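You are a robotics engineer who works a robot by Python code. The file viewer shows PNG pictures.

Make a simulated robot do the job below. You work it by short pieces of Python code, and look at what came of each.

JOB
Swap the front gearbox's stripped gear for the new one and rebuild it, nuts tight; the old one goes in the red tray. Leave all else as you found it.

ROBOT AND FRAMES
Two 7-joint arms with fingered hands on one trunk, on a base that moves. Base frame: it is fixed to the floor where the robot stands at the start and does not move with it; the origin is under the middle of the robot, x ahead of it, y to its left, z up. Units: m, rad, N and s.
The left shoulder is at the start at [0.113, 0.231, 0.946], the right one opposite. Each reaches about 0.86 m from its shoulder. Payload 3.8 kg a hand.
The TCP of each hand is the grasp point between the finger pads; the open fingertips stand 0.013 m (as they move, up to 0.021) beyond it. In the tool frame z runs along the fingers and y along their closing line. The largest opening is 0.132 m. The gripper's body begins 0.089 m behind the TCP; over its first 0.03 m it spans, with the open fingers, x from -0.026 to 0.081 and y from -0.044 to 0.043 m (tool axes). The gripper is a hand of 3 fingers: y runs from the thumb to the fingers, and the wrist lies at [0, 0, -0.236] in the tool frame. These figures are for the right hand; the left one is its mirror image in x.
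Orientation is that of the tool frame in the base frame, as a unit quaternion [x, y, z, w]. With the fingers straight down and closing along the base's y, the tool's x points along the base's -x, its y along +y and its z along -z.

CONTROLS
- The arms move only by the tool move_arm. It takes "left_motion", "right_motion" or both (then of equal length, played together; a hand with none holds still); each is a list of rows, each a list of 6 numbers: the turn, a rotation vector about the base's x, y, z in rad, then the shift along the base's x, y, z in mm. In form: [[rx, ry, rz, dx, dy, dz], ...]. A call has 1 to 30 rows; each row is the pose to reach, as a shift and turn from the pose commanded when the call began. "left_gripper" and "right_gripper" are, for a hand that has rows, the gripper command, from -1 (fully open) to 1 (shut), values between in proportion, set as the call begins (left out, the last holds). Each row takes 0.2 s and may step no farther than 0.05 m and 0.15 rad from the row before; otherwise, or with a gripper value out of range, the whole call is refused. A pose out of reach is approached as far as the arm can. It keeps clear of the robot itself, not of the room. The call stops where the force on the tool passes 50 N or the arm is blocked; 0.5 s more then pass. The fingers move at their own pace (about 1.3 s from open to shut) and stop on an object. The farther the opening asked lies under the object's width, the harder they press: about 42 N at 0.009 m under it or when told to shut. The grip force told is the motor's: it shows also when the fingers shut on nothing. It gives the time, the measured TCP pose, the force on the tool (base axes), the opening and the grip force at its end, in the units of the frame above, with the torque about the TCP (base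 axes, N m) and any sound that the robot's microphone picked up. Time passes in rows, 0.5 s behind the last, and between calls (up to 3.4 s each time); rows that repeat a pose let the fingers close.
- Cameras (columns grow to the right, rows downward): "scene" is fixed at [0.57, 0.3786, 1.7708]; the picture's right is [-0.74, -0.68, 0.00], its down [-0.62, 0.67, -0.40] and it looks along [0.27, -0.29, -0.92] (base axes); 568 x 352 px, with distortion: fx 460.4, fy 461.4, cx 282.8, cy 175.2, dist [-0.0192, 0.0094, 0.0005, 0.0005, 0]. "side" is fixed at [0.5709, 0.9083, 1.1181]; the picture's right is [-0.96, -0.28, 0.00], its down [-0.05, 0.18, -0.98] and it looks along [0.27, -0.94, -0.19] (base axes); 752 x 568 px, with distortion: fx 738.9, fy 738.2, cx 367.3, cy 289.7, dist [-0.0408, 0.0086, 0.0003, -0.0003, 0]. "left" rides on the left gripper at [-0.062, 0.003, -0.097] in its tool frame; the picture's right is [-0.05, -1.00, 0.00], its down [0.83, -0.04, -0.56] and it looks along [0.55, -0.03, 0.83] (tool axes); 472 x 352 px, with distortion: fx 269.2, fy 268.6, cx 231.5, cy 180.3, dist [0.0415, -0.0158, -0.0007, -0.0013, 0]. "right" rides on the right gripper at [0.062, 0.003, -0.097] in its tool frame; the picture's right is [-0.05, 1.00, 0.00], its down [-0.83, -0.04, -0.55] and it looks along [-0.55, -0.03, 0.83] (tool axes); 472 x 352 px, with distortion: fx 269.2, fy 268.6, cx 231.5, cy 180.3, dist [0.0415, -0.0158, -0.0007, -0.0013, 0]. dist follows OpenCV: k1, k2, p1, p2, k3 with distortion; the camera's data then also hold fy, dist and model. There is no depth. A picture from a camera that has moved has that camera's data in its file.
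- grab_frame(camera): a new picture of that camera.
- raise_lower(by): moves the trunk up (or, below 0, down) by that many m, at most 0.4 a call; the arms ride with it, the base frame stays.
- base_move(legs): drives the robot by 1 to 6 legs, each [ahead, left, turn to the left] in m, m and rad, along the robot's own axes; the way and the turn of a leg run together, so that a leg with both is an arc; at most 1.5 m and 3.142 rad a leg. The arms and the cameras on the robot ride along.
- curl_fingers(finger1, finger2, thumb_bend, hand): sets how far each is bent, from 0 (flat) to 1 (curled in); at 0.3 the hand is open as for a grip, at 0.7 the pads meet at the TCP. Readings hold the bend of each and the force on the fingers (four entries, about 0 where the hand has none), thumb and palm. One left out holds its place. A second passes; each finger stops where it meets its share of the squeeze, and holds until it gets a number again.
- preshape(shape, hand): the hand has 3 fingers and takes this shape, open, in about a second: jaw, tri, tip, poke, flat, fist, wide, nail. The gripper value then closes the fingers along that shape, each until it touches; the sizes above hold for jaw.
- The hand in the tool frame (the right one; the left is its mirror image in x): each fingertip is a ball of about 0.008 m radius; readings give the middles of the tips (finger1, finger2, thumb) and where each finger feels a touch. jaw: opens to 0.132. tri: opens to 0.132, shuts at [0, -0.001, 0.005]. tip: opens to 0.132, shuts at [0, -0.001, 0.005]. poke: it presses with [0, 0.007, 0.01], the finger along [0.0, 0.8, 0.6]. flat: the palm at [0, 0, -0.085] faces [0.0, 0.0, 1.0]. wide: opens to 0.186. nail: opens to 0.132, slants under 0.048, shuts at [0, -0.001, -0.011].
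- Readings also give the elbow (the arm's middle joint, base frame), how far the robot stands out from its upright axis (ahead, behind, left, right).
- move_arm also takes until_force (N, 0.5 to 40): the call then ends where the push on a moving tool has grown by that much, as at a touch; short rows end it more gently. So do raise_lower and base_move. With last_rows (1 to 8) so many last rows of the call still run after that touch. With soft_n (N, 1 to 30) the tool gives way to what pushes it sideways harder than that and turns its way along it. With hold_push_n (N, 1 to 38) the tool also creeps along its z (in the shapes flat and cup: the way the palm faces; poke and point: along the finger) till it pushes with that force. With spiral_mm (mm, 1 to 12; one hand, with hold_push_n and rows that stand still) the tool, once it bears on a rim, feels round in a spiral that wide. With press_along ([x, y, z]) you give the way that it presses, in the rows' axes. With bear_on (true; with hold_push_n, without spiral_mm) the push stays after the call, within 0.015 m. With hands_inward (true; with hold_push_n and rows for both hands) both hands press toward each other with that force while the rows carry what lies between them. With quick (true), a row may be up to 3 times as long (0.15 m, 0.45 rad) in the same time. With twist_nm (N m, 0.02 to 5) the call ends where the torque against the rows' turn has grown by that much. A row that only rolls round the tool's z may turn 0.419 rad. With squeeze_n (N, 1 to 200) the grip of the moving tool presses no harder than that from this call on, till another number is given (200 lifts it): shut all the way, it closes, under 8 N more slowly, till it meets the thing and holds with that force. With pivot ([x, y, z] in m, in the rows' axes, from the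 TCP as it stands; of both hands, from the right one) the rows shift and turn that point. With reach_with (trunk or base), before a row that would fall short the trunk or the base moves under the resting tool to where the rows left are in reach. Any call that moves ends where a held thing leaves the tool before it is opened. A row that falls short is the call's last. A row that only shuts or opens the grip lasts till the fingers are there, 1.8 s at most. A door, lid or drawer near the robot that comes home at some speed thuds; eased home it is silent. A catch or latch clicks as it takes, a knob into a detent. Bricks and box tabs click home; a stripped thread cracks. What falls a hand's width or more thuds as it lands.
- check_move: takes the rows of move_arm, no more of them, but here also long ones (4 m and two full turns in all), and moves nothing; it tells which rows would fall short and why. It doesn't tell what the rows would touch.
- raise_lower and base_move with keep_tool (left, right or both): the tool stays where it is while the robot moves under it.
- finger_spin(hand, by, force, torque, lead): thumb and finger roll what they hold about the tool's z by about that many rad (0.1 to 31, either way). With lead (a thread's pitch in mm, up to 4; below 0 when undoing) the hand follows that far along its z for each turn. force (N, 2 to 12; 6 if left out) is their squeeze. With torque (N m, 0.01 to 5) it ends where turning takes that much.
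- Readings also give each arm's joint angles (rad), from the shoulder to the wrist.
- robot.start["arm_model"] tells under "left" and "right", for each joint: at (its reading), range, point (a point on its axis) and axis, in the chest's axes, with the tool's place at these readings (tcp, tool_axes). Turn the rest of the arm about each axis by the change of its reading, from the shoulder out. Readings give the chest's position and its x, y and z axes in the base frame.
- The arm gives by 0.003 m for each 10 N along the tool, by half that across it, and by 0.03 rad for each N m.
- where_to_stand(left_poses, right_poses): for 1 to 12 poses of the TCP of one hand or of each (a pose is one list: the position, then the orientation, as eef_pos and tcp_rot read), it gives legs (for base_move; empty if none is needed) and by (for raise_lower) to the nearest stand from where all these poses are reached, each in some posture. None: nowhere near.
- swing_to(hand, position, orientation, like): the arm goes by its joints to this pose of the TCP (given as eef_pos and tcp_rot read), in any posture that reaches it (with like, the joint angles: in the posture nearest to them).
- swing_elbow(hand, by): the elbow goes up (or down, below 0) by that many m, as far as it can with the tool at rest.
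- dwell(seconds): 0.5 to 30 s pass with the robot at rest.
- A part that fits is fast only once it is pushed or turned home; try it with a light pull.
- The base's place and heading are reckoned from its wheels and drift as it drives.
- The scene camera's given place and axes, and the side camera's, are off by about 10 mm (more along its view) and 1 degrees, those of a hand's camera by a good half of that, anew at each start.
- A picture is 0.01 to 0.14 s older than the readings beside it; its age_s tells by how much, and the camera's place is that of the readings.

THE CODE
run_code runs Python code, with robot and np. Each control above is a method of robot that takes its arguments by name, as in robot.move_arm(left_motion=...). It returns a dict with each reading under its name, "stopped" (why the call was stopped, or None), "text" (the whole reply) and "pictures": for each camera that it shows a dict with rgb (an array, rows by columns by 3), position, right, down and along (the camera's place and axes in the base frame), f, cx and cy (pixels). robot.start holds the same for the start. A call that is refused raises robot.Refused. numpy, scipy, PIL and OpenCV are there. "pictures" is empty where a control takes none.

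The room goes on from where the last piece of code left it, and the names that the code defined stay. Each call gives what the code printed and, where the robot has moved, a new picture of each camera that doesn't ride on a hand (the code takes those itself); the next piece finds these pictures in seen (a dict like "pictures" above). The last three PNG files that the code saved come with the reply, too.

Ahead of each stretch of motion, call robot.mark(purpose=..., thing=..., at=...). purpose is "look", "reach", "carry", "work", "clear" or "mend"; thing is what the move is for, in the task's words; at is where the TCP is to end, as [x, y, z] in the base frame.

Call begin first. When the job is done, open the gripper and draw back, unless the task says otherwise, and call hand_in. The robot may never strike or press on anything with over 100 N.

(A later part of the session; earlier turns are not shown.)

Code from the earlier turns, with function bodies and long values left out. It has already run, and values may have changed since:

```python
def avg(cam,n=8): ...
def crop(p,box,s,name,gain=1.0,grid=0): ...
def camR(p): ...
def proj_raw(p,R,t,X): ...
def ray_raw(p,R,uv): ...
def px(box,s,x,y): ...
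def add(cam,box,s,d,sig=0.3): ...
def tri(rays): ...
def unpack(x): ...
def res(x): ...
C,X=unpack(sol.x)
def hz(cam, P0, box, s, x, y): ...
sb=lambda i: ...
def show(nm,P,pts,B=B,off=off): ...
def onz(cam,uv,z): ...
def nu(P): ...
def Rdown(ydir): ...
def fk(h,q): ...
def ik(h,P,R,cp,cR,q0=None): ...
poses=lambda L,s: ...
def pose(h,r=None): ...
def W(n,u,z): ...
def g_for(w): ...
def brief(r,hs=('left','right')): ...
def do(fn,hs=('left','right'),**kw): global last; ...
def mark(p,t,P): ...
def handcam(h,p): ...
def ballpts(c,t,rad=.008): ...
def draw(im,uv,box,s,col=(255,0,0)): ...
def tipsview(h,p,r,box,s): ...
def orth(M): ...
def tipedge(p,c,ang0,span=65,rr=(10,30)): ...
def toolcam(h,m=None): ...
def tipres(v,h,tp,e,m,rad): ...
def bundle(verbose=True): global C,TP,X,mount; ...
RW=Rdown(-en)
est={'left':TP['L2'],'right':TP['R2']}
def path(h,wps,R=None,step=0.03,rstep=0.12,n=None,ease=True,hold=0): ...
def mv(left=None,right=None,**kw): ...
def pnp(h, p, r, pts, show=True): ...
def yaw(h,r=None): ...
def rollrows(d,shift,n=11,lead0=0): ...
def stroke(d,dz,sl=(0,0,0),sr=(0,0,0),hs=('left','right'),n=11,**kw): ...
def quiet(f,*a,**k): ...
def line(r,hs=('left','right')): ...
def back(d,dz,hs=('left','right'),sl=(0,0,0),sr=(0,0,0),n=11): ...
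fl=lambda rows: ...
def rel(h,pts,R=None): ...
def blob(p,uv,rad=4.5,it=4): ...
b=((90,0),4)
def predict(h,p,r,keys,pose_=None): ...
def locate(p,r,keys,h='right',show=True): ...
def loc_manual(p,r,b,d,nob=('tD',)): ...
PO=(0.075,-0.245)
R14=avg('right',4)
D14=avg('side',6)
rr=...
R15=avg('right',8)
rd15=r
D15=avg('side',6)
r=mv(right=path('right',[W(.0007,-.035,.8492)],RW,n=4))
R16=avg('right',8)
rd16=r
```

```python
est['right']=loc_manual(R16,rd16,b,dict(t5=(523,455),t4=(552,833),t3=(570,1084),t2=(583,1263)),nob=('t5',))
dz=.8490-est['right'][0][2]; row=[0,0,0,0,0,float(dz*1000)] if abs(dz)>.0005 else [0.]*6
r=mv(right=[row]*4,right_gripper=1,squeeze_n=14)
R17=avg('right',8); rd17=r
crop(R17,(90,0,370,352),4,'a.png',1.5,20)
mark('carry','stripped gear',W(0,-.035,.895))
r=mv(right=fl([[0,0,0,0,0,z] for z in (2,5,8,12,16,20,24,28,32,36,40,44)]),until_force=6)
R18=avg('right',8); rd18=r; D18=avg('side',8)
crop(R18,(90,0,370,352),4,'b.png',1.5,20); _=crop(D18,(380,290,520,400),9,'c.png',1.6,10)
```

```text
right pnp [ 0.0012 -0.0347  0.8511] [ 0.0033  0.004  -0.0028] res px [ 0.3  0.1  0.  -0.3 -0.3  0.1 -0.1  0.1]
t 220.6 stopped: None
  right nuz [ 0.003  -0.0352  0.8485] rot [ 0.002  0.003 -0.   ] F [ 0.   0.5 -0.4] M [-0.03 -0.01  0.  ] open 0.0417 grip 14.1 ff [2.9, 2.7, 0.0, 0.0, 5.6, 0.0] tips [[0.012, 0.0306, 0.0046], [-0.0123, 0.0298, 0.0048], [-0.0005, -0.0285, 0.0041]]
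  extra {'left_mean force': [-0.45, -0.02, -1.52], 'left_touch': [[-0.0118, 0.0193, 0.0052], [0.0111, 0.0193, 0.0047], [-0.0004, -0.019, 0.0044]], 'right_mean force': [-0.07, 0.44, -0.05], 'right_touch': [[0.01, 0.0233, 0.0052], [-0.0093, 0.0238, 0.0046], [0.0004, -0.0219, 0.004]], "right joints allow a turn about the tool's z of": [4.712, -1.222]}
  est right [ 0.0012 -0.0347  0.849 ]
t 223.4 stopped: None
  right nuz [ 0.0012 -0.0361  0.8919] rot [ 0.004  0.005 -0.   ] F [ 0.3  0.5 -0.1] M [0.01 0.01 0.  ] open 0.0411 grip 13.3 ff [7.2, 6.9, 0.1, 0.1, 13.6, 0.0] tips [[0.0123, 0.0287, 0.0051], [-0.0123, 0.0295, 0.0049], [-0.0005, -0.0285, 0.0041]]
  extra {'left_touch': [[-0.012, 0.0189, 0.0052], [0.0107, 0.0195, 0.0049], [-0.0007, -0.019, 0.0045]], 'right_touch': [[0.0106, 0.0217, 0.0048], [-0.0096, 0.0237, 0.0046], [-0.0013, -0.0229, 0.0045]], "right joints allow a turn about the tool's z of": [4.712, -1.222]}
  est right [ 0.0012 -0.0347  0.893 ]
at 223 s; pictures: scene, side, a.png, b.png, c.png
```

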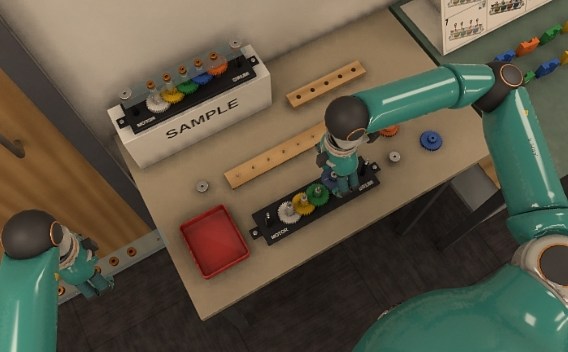

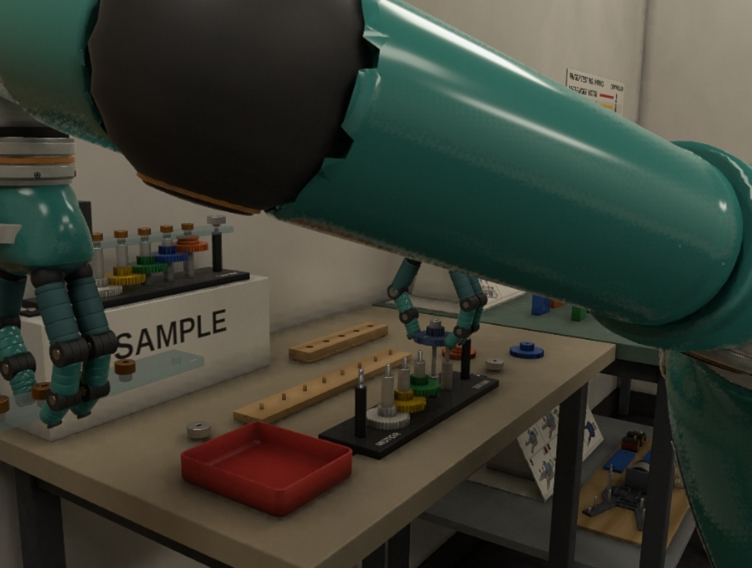

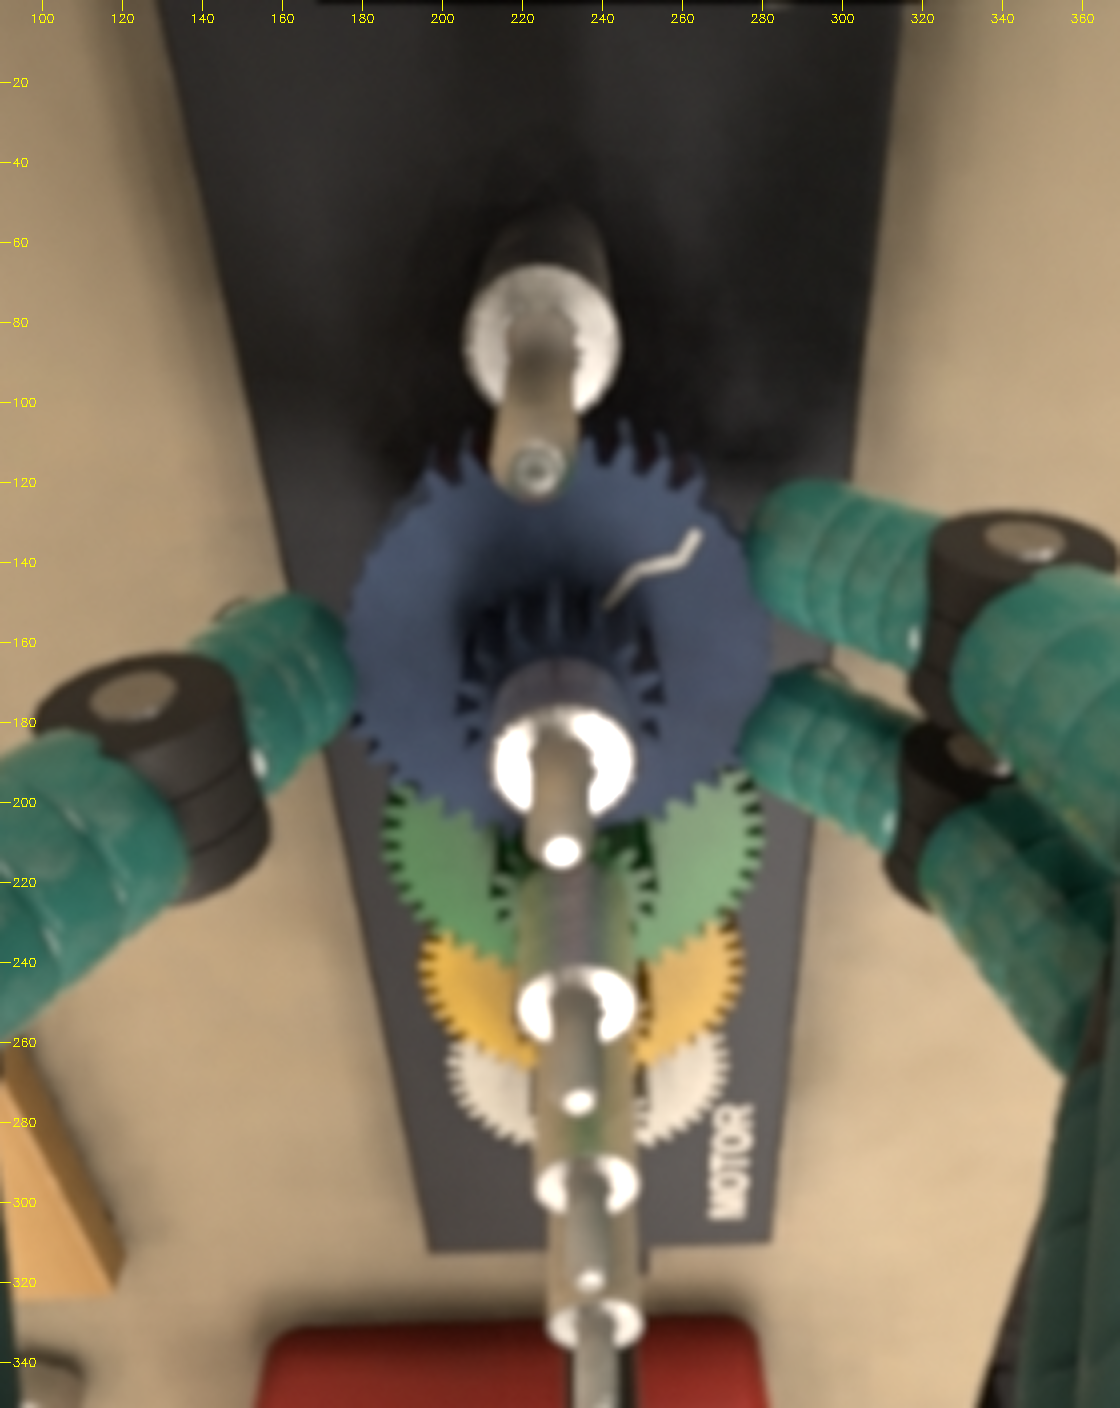

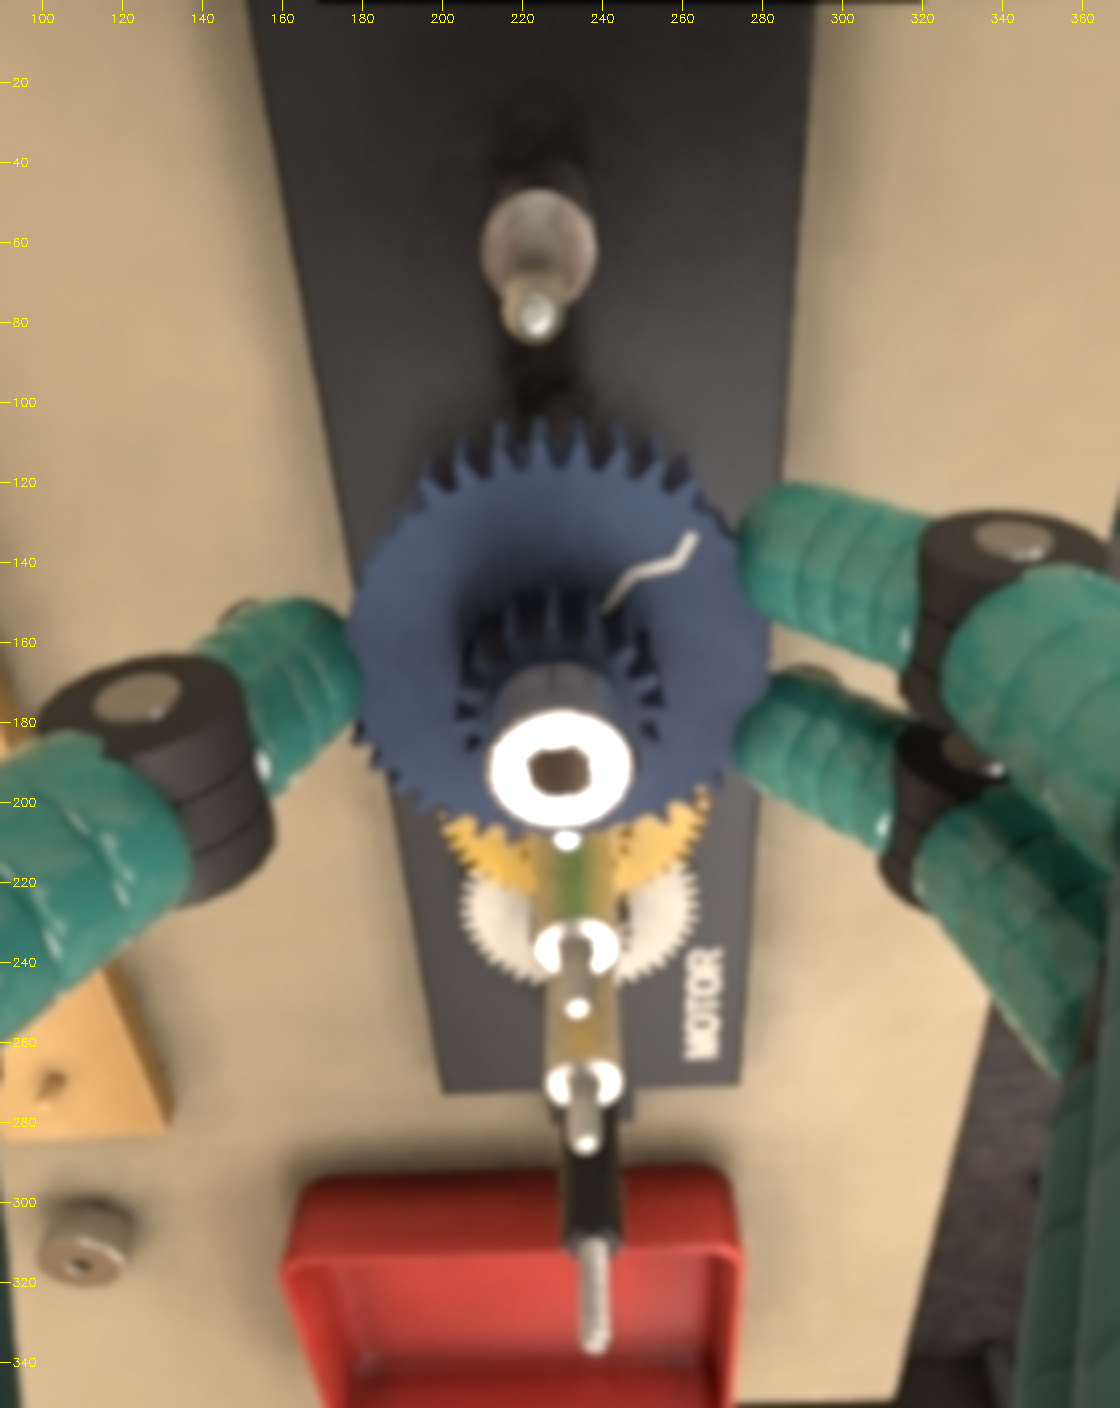

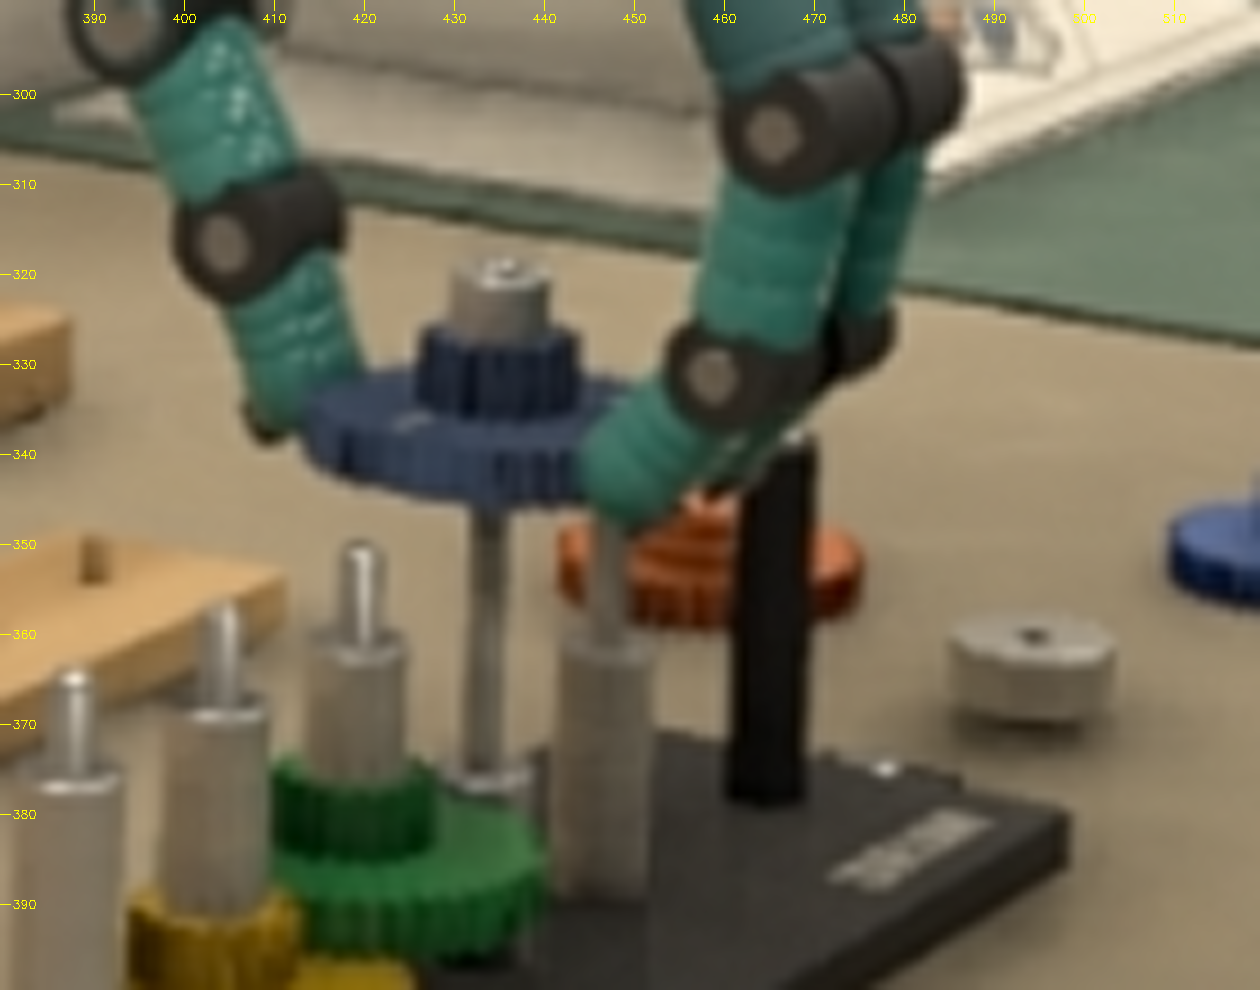

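```python
PT=(0.0235,0.236)
rr=path('right',[W(.0015,-.034,.903),W(.004,-.015,.911),W(.012,.06,.913),W(.02,.15,.91),W(.023,.21,.895),W(*PT,.865),W(*PT,.826)],RW,n=20)
print(robot.check_move(right_motion=rr)['text'])
mark('carry','stripped gear',W(*PT,.816))
r=mv(right=rr)
R19=avg('right',4); D19=avg('side',6)
crop(R19,(0,0,472,352),3,'a.png',1.5,20); _=crop(D19,(150,330,400,520),6,'c.png',1.6,10)
```

```text
every row is in reach
right fingertips at the last pose, as now bent (base frame): [[0.82, 0.288, 0.82], [0.828, 0.31, 0.82], [0.879, 0.281, 0.821]]
t 227.9 stopped: None
  right nuz [0.022  0.2327 0.8213] rot [ 0.002 -0.004  0.009] F [ 0.6 -0.   0.7] M [ 0.01  0.   -0.02] open 0.0412 grip 14.4 ff [7.3, 6.4, 0.0, 0.1, 13.1, 0.0] tips [[0.0117, 0.0286, 0.0054], [-0.0123, 0.0295, 0.0049], [-0.0005, -0.0285, 0.0041]]
  extra {'left_touch': [[-0.0116, 0.0193, 0.0054], [0.0109, 0.0192, 0.0056], [0.0003, -0.0191, 0.004]], 'right_touch': [[0.0093, 0.0228, 0.0047], [-0.0092, 0.0237, 0.0049], [-0.0006, -0.0231, 0.0036]], "right joints allow a turn about the tool's z of": [4.712, -1.047]}
  est from reading
  est right [0.022  0.2327 0.8213]
at 228 s; pictures: scene, side, a.png, c.png
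```

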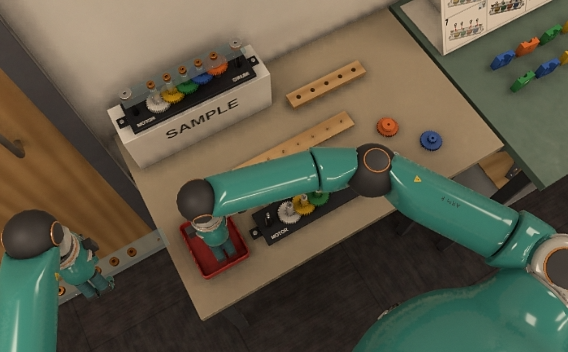

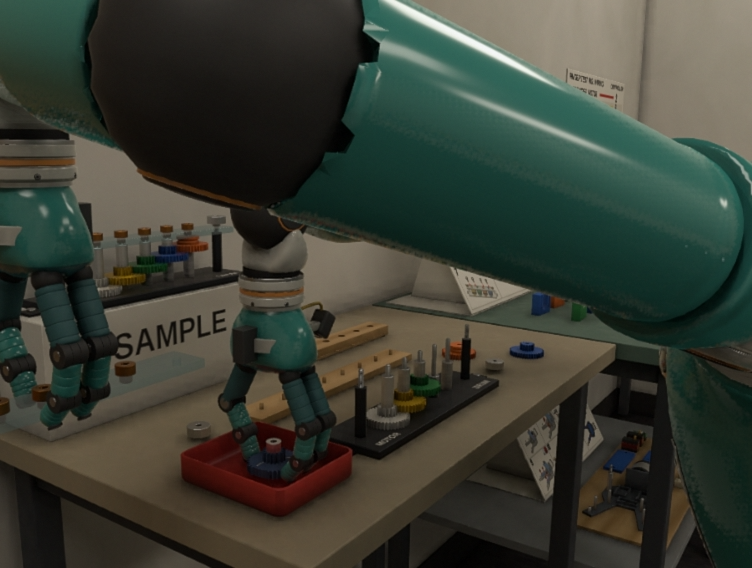

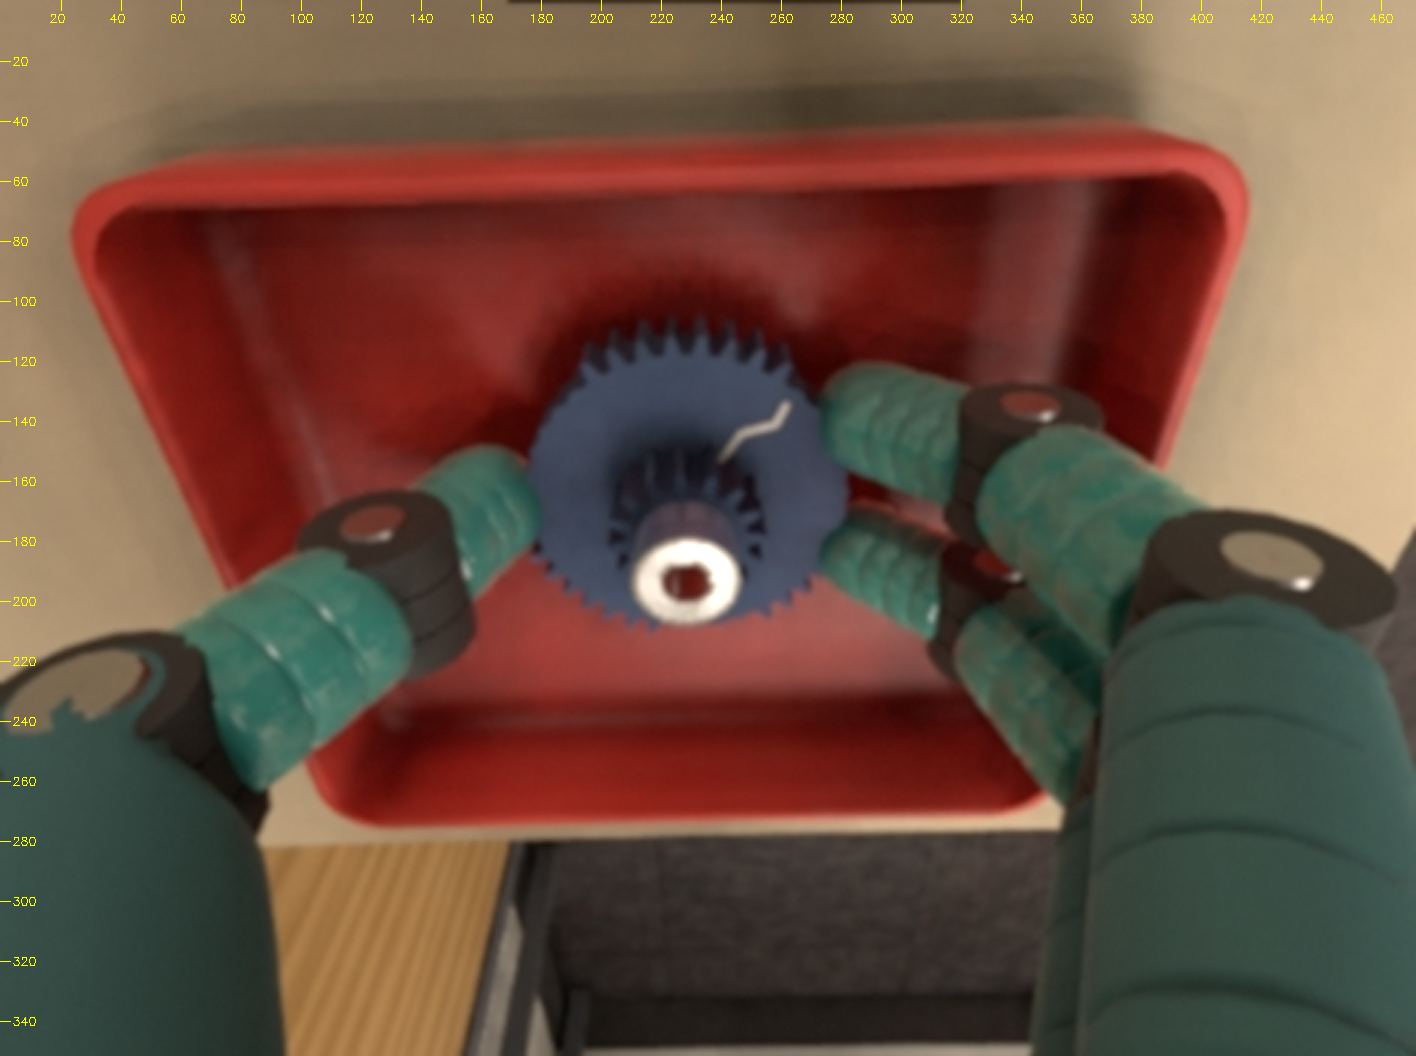

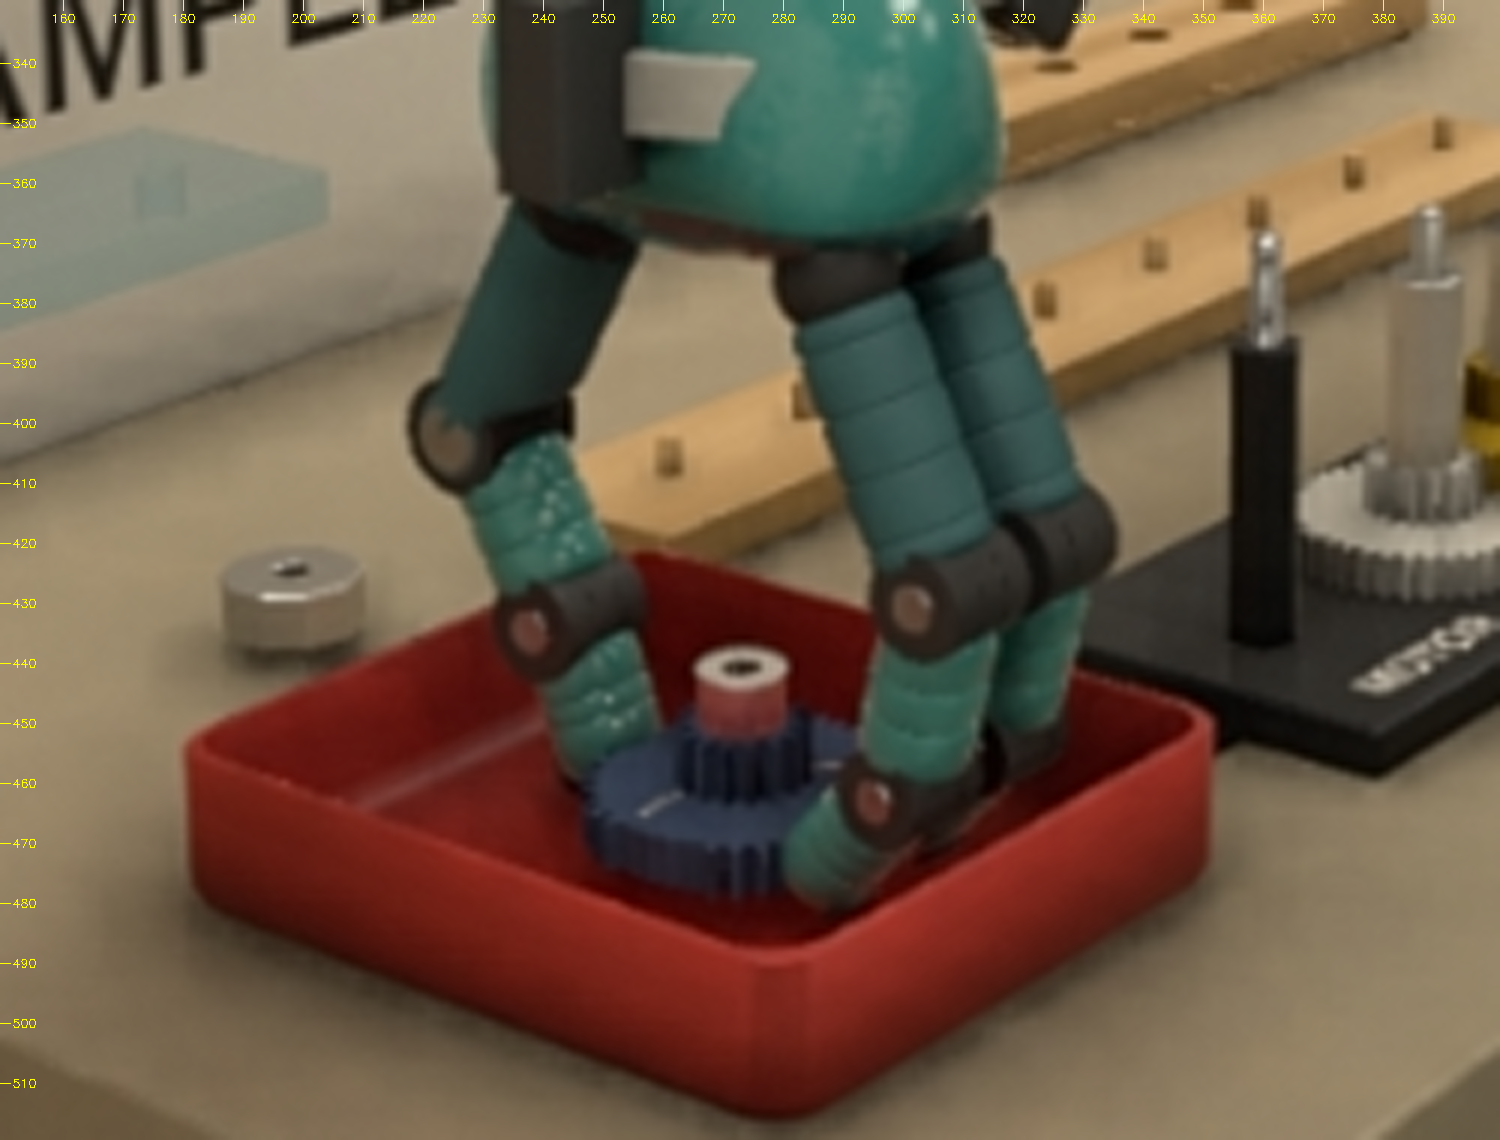

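```python
r=mv(right=fl([[0,0,0,0,0,-1.5*k] for k in range(1,7)]),until_force=2.0)
old_park=est['right'][0].copy()
mark('clear','stripped gear',W(.022,.233,.85))
r=mv(right=[[0.]*6]*3+fl([[0,0,0,0,0,z] for z in (3,9,17,24)]),right_gripper=g_for(.053))
R20=avg('right',8); rd20=r; D20=avg('side',8)
crop(R20,(90,0,370,352),4,'a.png',1.5,20); _=crop(D20,(190,390,360,520),9,'c.png',1.6,10)
```

```text
t 229.7 stopped: stopped in row 6 (right hand): the force on the tool changed by as much as was asked; the commanded pose now lies on the row's line, as far along as the tool got
  right nuz [0.0234 0.2359 0.8178] rot [ 0.002 -0.004  0.009] F [1.1 0.1 0.8] M [0.04 0.   0.01] open 0.0413 grip 14.3 ff [7.5, 7.8, 0.0, 0.0, 13.9, 0.0] tips [[0.0117, 0.0286, 0.0054], [-0.0123, 0.0295, 0.0049], [-0.0005, -0.0285, 0.0041]]
  extra {'left_touch': [[-0.0122, 0.0197, 0.0051], [0.0116, 0.019, 0.0054], [0.0007, -0.0185, 0.0039]], 'right_touch': [[0.0099, 0.0232, 0.0051], [-0.01, 0.0239, 0.0061], [-0.0006, -0.0224, 0.0041]], "right joints allow a turn about the tool's z of": [4.712, -1.047], 'stopped in row 6 (right hand)': "the force on the tool changed by as much as was asked; the commanded pose now lies on the row's line, as far along as the tool got"}
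  est from reading
  est right [0.0234 0.2359 0.8178]
t 232.1 stopped: None
  right nuz [0.0251 0.2338 0.8424] rot [ 0.005 -0.004  0.009] F [ 0.5 -0.9 -0.2] M [0.01 0.03 0.01] open 0.0529 grip 0.1 ff [0.1, 0.0, 0.1, 0.0, 0.1, 0.0] tips [[0.012, 0.0336, 0.0048], [-0.0124, 0.0342, 0.005], [0.0, -0.0362, 0.0037]]
  extra {'left_touch': [[-0.0117, 0.0185, 0.0051], [0.0112, 0.0185, 0.0049], [-0.0005, -0.0186, 0.0041]], "right joints allow a turn about the tool's z of": [4.712, -1.047]}
  est right [0.0234 0.2359 0.8418]
at 232 s; pictures: scene, side, a.png, c.png
```

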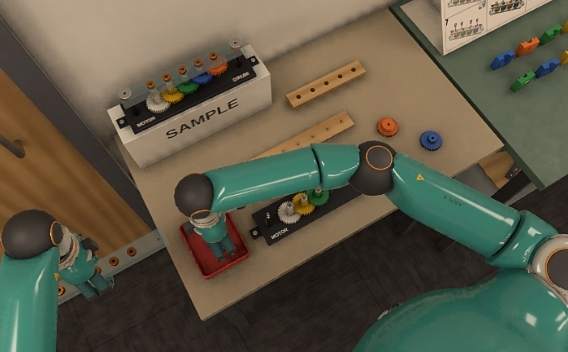

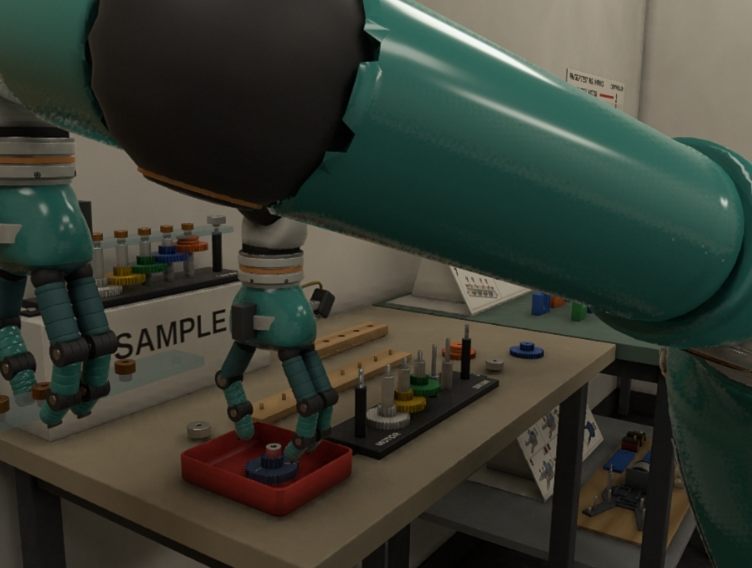

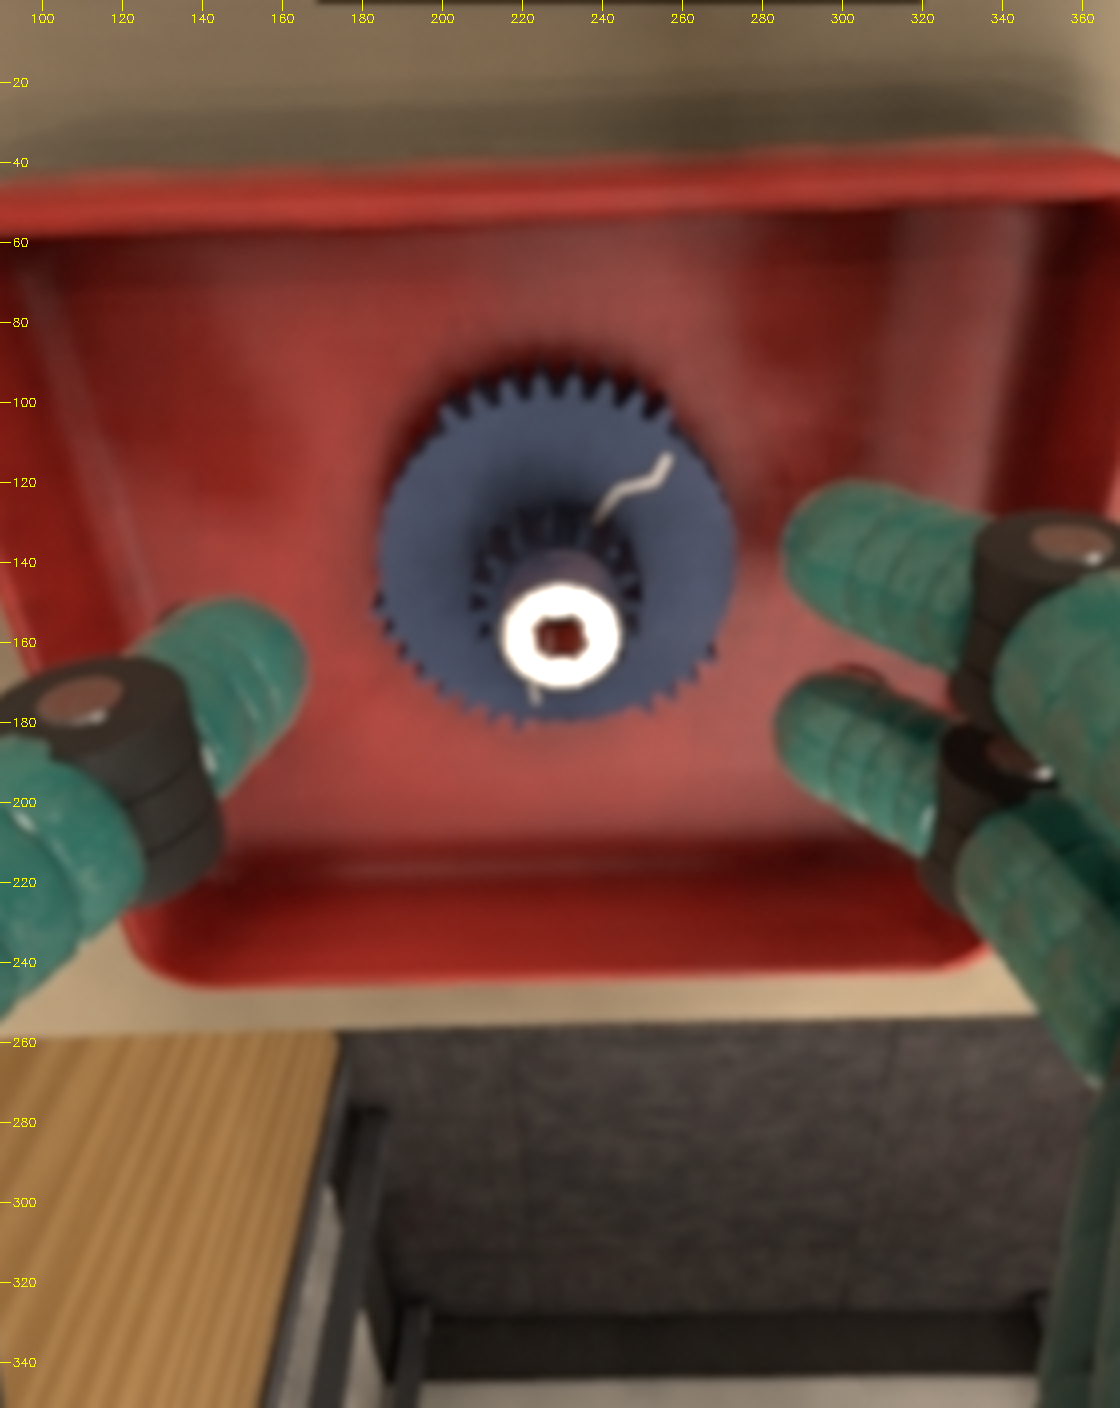

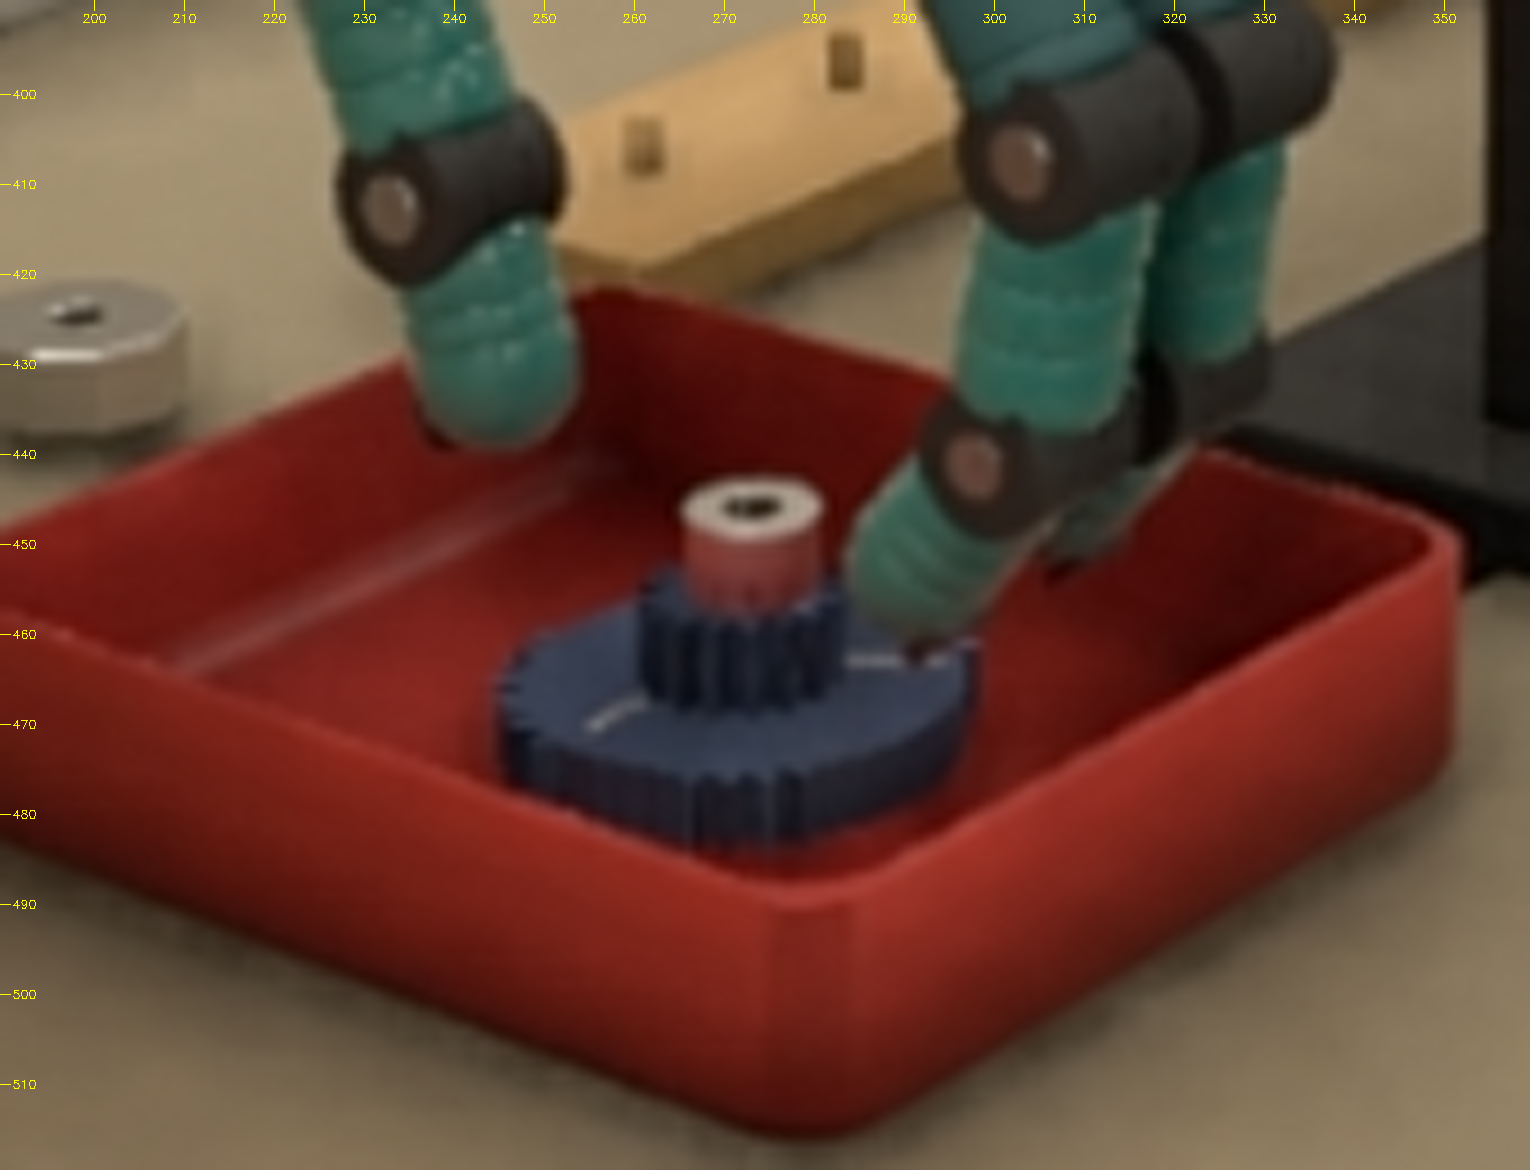

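```python
print(nu(X['g']))
PG=(nu(X['g'])[0]+.0007,nu(X['g'])[1])
mark('reach','new gear',W(*PG,.838))
rr=path('right',[W(.0235,.235,.87),W(.022,.2,.905),W(.018,.12,.92),W(0,-.14,.92),W(-.006,-.26,.90),W(PG[0],PG[1]+.008,.865),W(*PG,.836)],RW,step=.04)
r=mv(right=rr,right_gripper=g_for(.062))
R21=avg('right',8); rd21=r; D21=avg('side',6)
crop(R21,(90,0,370,352),4,'a.png',1.5,20); _=crop(D21,(440,290,600,400),8,'c.png',1.6,10)
```

```text
[-0.0096 -0.3125  0.8191]
t 236.5 stopped: None
  right nuz [-0.0082 -0.3149  0.8331] rot [-0.004  0.001 -0.   ] F [-0.3  0.4 -0.1] M [-0.03  0.01 -0.01] open 0.0621 grip 0.1 ff [0.0, 0.0, 0.0, 0.1, 0.1, 0.0] tips [[0.0118, 0.0392, 0.0043], [-0.0123, 0.04, 0.0042], [-0.0002, -0.0399, 0.0044]]
  extra {'left_touch': [[-0.0123, 0.0192, 0.0049], [0.0112, 0.0188, 0.0047], [-0.0002, -0.0185, 0.0035]], "right joints allow a turn about the tool's z of": [5.236, -0.524]}
  est right [-0.0089 -0.3125  0.836 ]
at 237 s; pictures: scene, side, a.png, c.png
```

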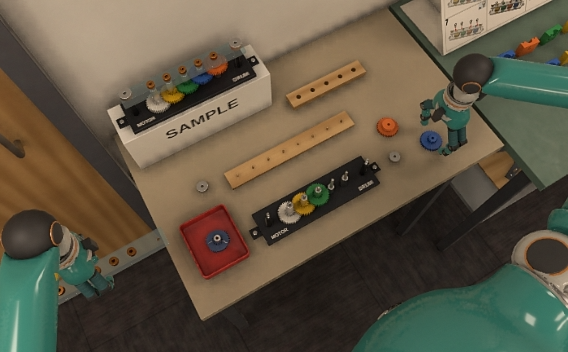

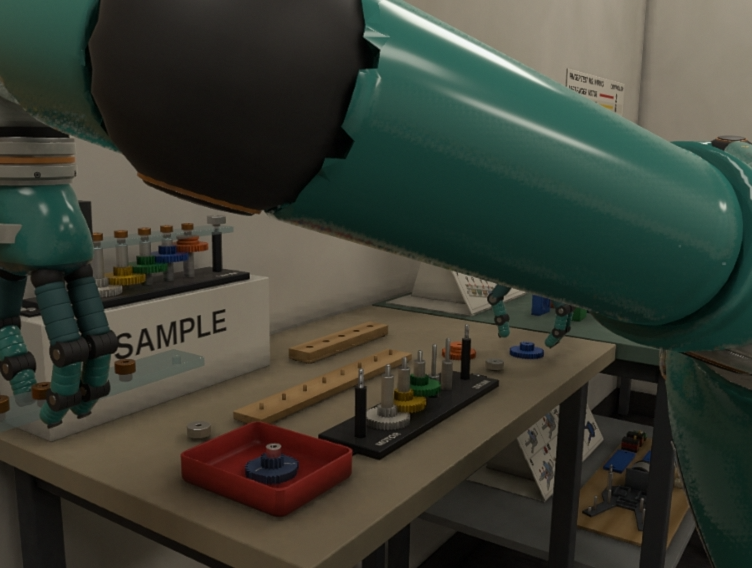

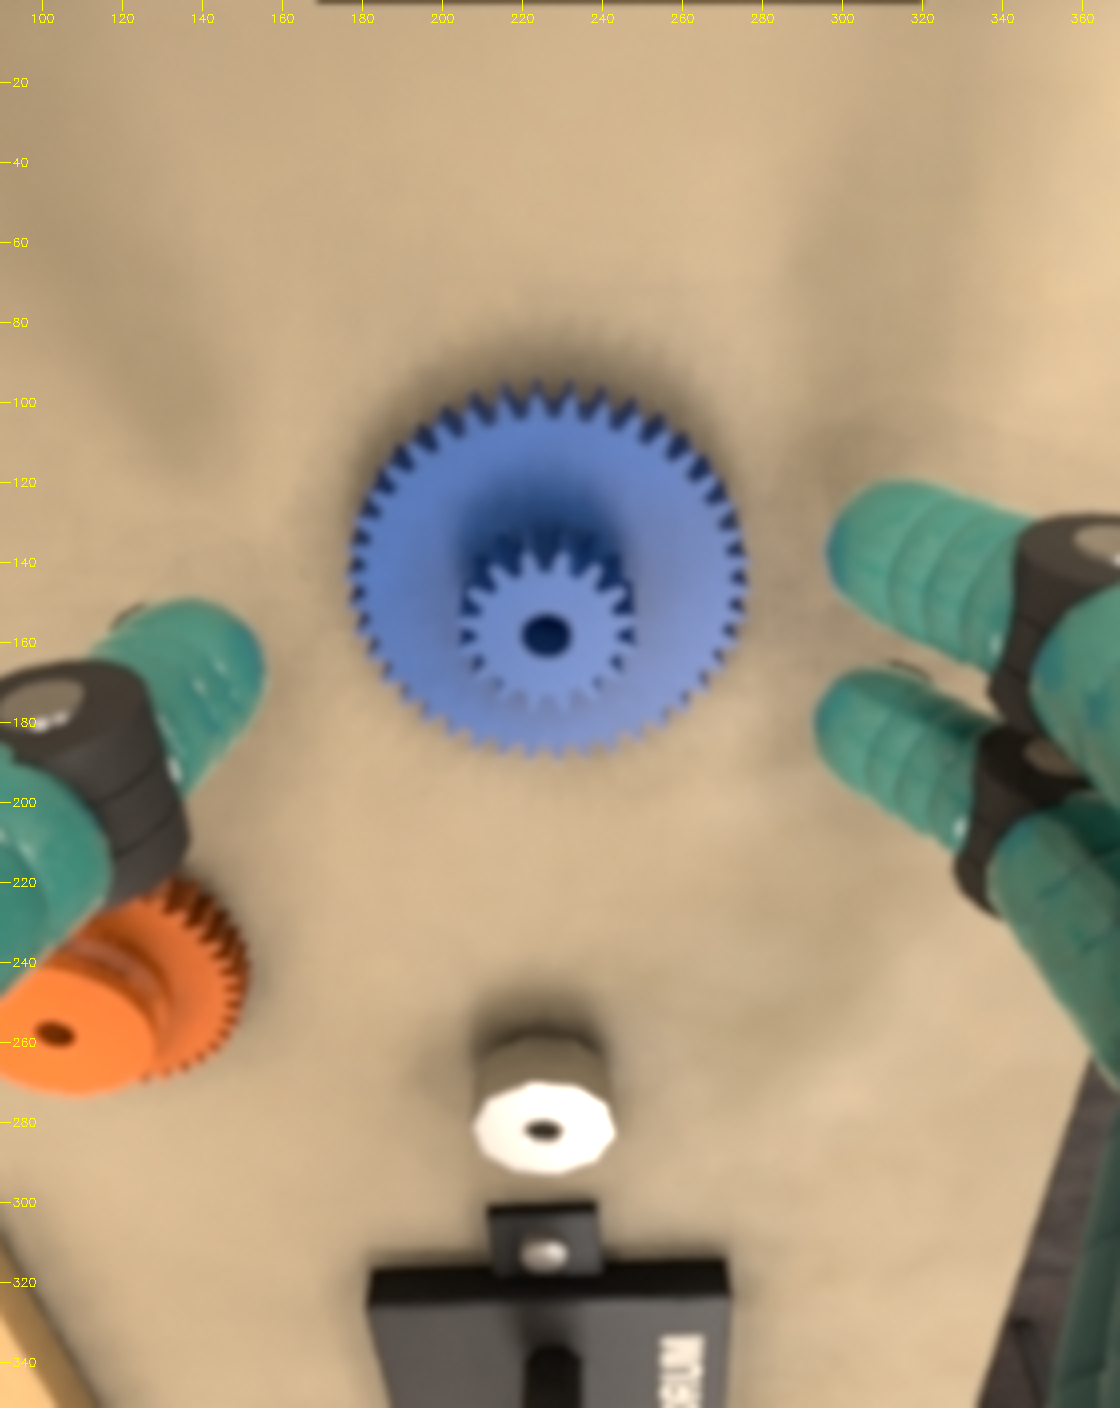

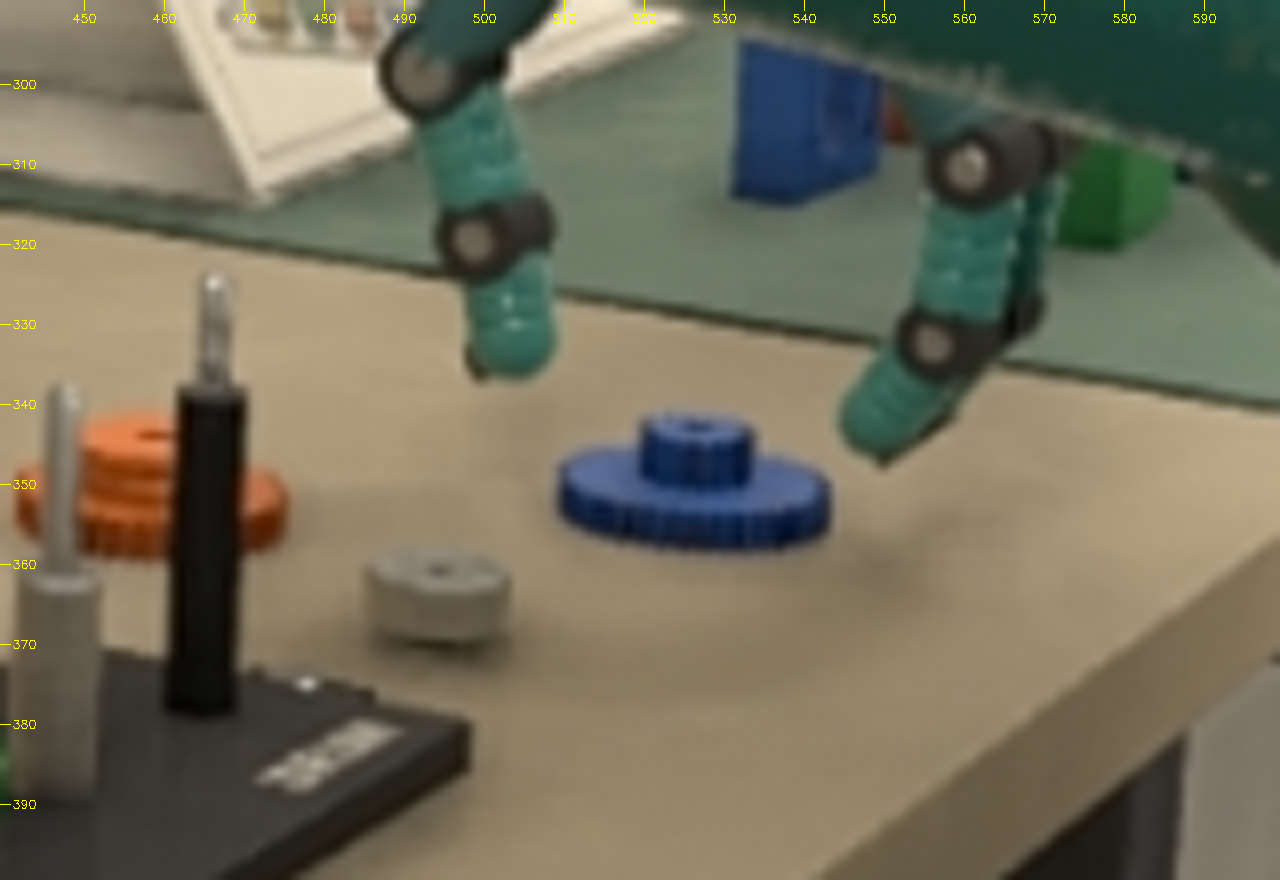

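```python
est['right']=pnp('right',R21,rd21,[(X['g'],px(*b,546,636)),(X['sD'],px(*b,544,1253))])
Pr,Rr=est['right']; Rc,tc=toolcam('right')
def hand_onz(p,pose_,uv,z,h='right'):
    P,R=pose_; Rc,tc=toolcam(h); d=ray_raw(p,R@Rc,uv)[0]; t=P+R@tc; return t+d*(z-t[2])/d[2]
X['nutDp']=hand_onz(R21,est['right'],px(*b,544,1130),.8148); X['orp']=hand_onz(R21,est['right'],px(*b,55,1034),.819); gp=hand_onz(R21,est['right'],px(*b,546,636),.819)
print(nu(X['nutDp']),nu(X['orp']),nu(gp))
PG=(nu(gp)[0]+.0007,nu(gp)[1])
mark('reach','new gear',W(*PG,.8137))
r=mv(right=path('right',[W(*PG,.822)],RW,n=2,ease=False)+path('right',[W(*PG,.819)],RW,n=1)+path('right',[W(*PG,.816)],RW,n=1)+path('right',[W(*PG,.814)],RW,n=1)+path('right',[W(*PG,.812)],RW,n=1)+path('right',[W(*PG,.810)],RW,n=1),right_gripper=g_for(.057),until_force=2.0)
R22=avg('right',6); rd22=r
_=crop(R22,(90,0,370,352),4,'a.png',1.5,20)
```

```text
right pnp [-0.0097 -0.3147  0.8332] [-0.0041  0.0008  0.0005] res px [ 0.   0.   0.1 -0. ]
[-0.0033 -0.2099  0.8148] [ 0.0715 -0.2444  0.819 ] [-0.0096 -0.3124  0.819 ]
t 238.7 stopped: stopped in row 7 (right hand): the force on the tool changed by as much as was asked; the commanded pose now lies on the row's line, as far along as the tool got
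  right nuz [-0.0075 -0.3126  0.8138] rot [-0.002  0.001 -0.   ] F [ 0.4 -0.9  1. ] M [ 0.01  0.03 -0.01] open 0.057 grip 0.0 ff [0.1, 0.4, 0.0, 0.0, 0.0, 0.1] tips [[0.0124, 0.0367, 0.0051], [-0.0124, 0.0358, 0.0043], [-0.0007, -0.038, 0.0039]]
  extra {'left_touch': [[-0.0125, 0.0186, 0.0041], [0.0113, 0.0188, 0.0058], [0.0004, -0.0187, 0.0035]], 'right_touch': [None, [-0.0132, 0.0367, 0.0133], None], "right joints allow a turn about the tool's z of": [5.236, -0.524], 'stopped in row 7 (right hand)': "the force on the tool changed by as much as was asked; the commanded pose now lies on the row's line, as far along as the tool got"}
  est from reading
  est right [-0.0075 -0.3126  0.8138]
at 239 s; pictures: scene, side, a.png
```

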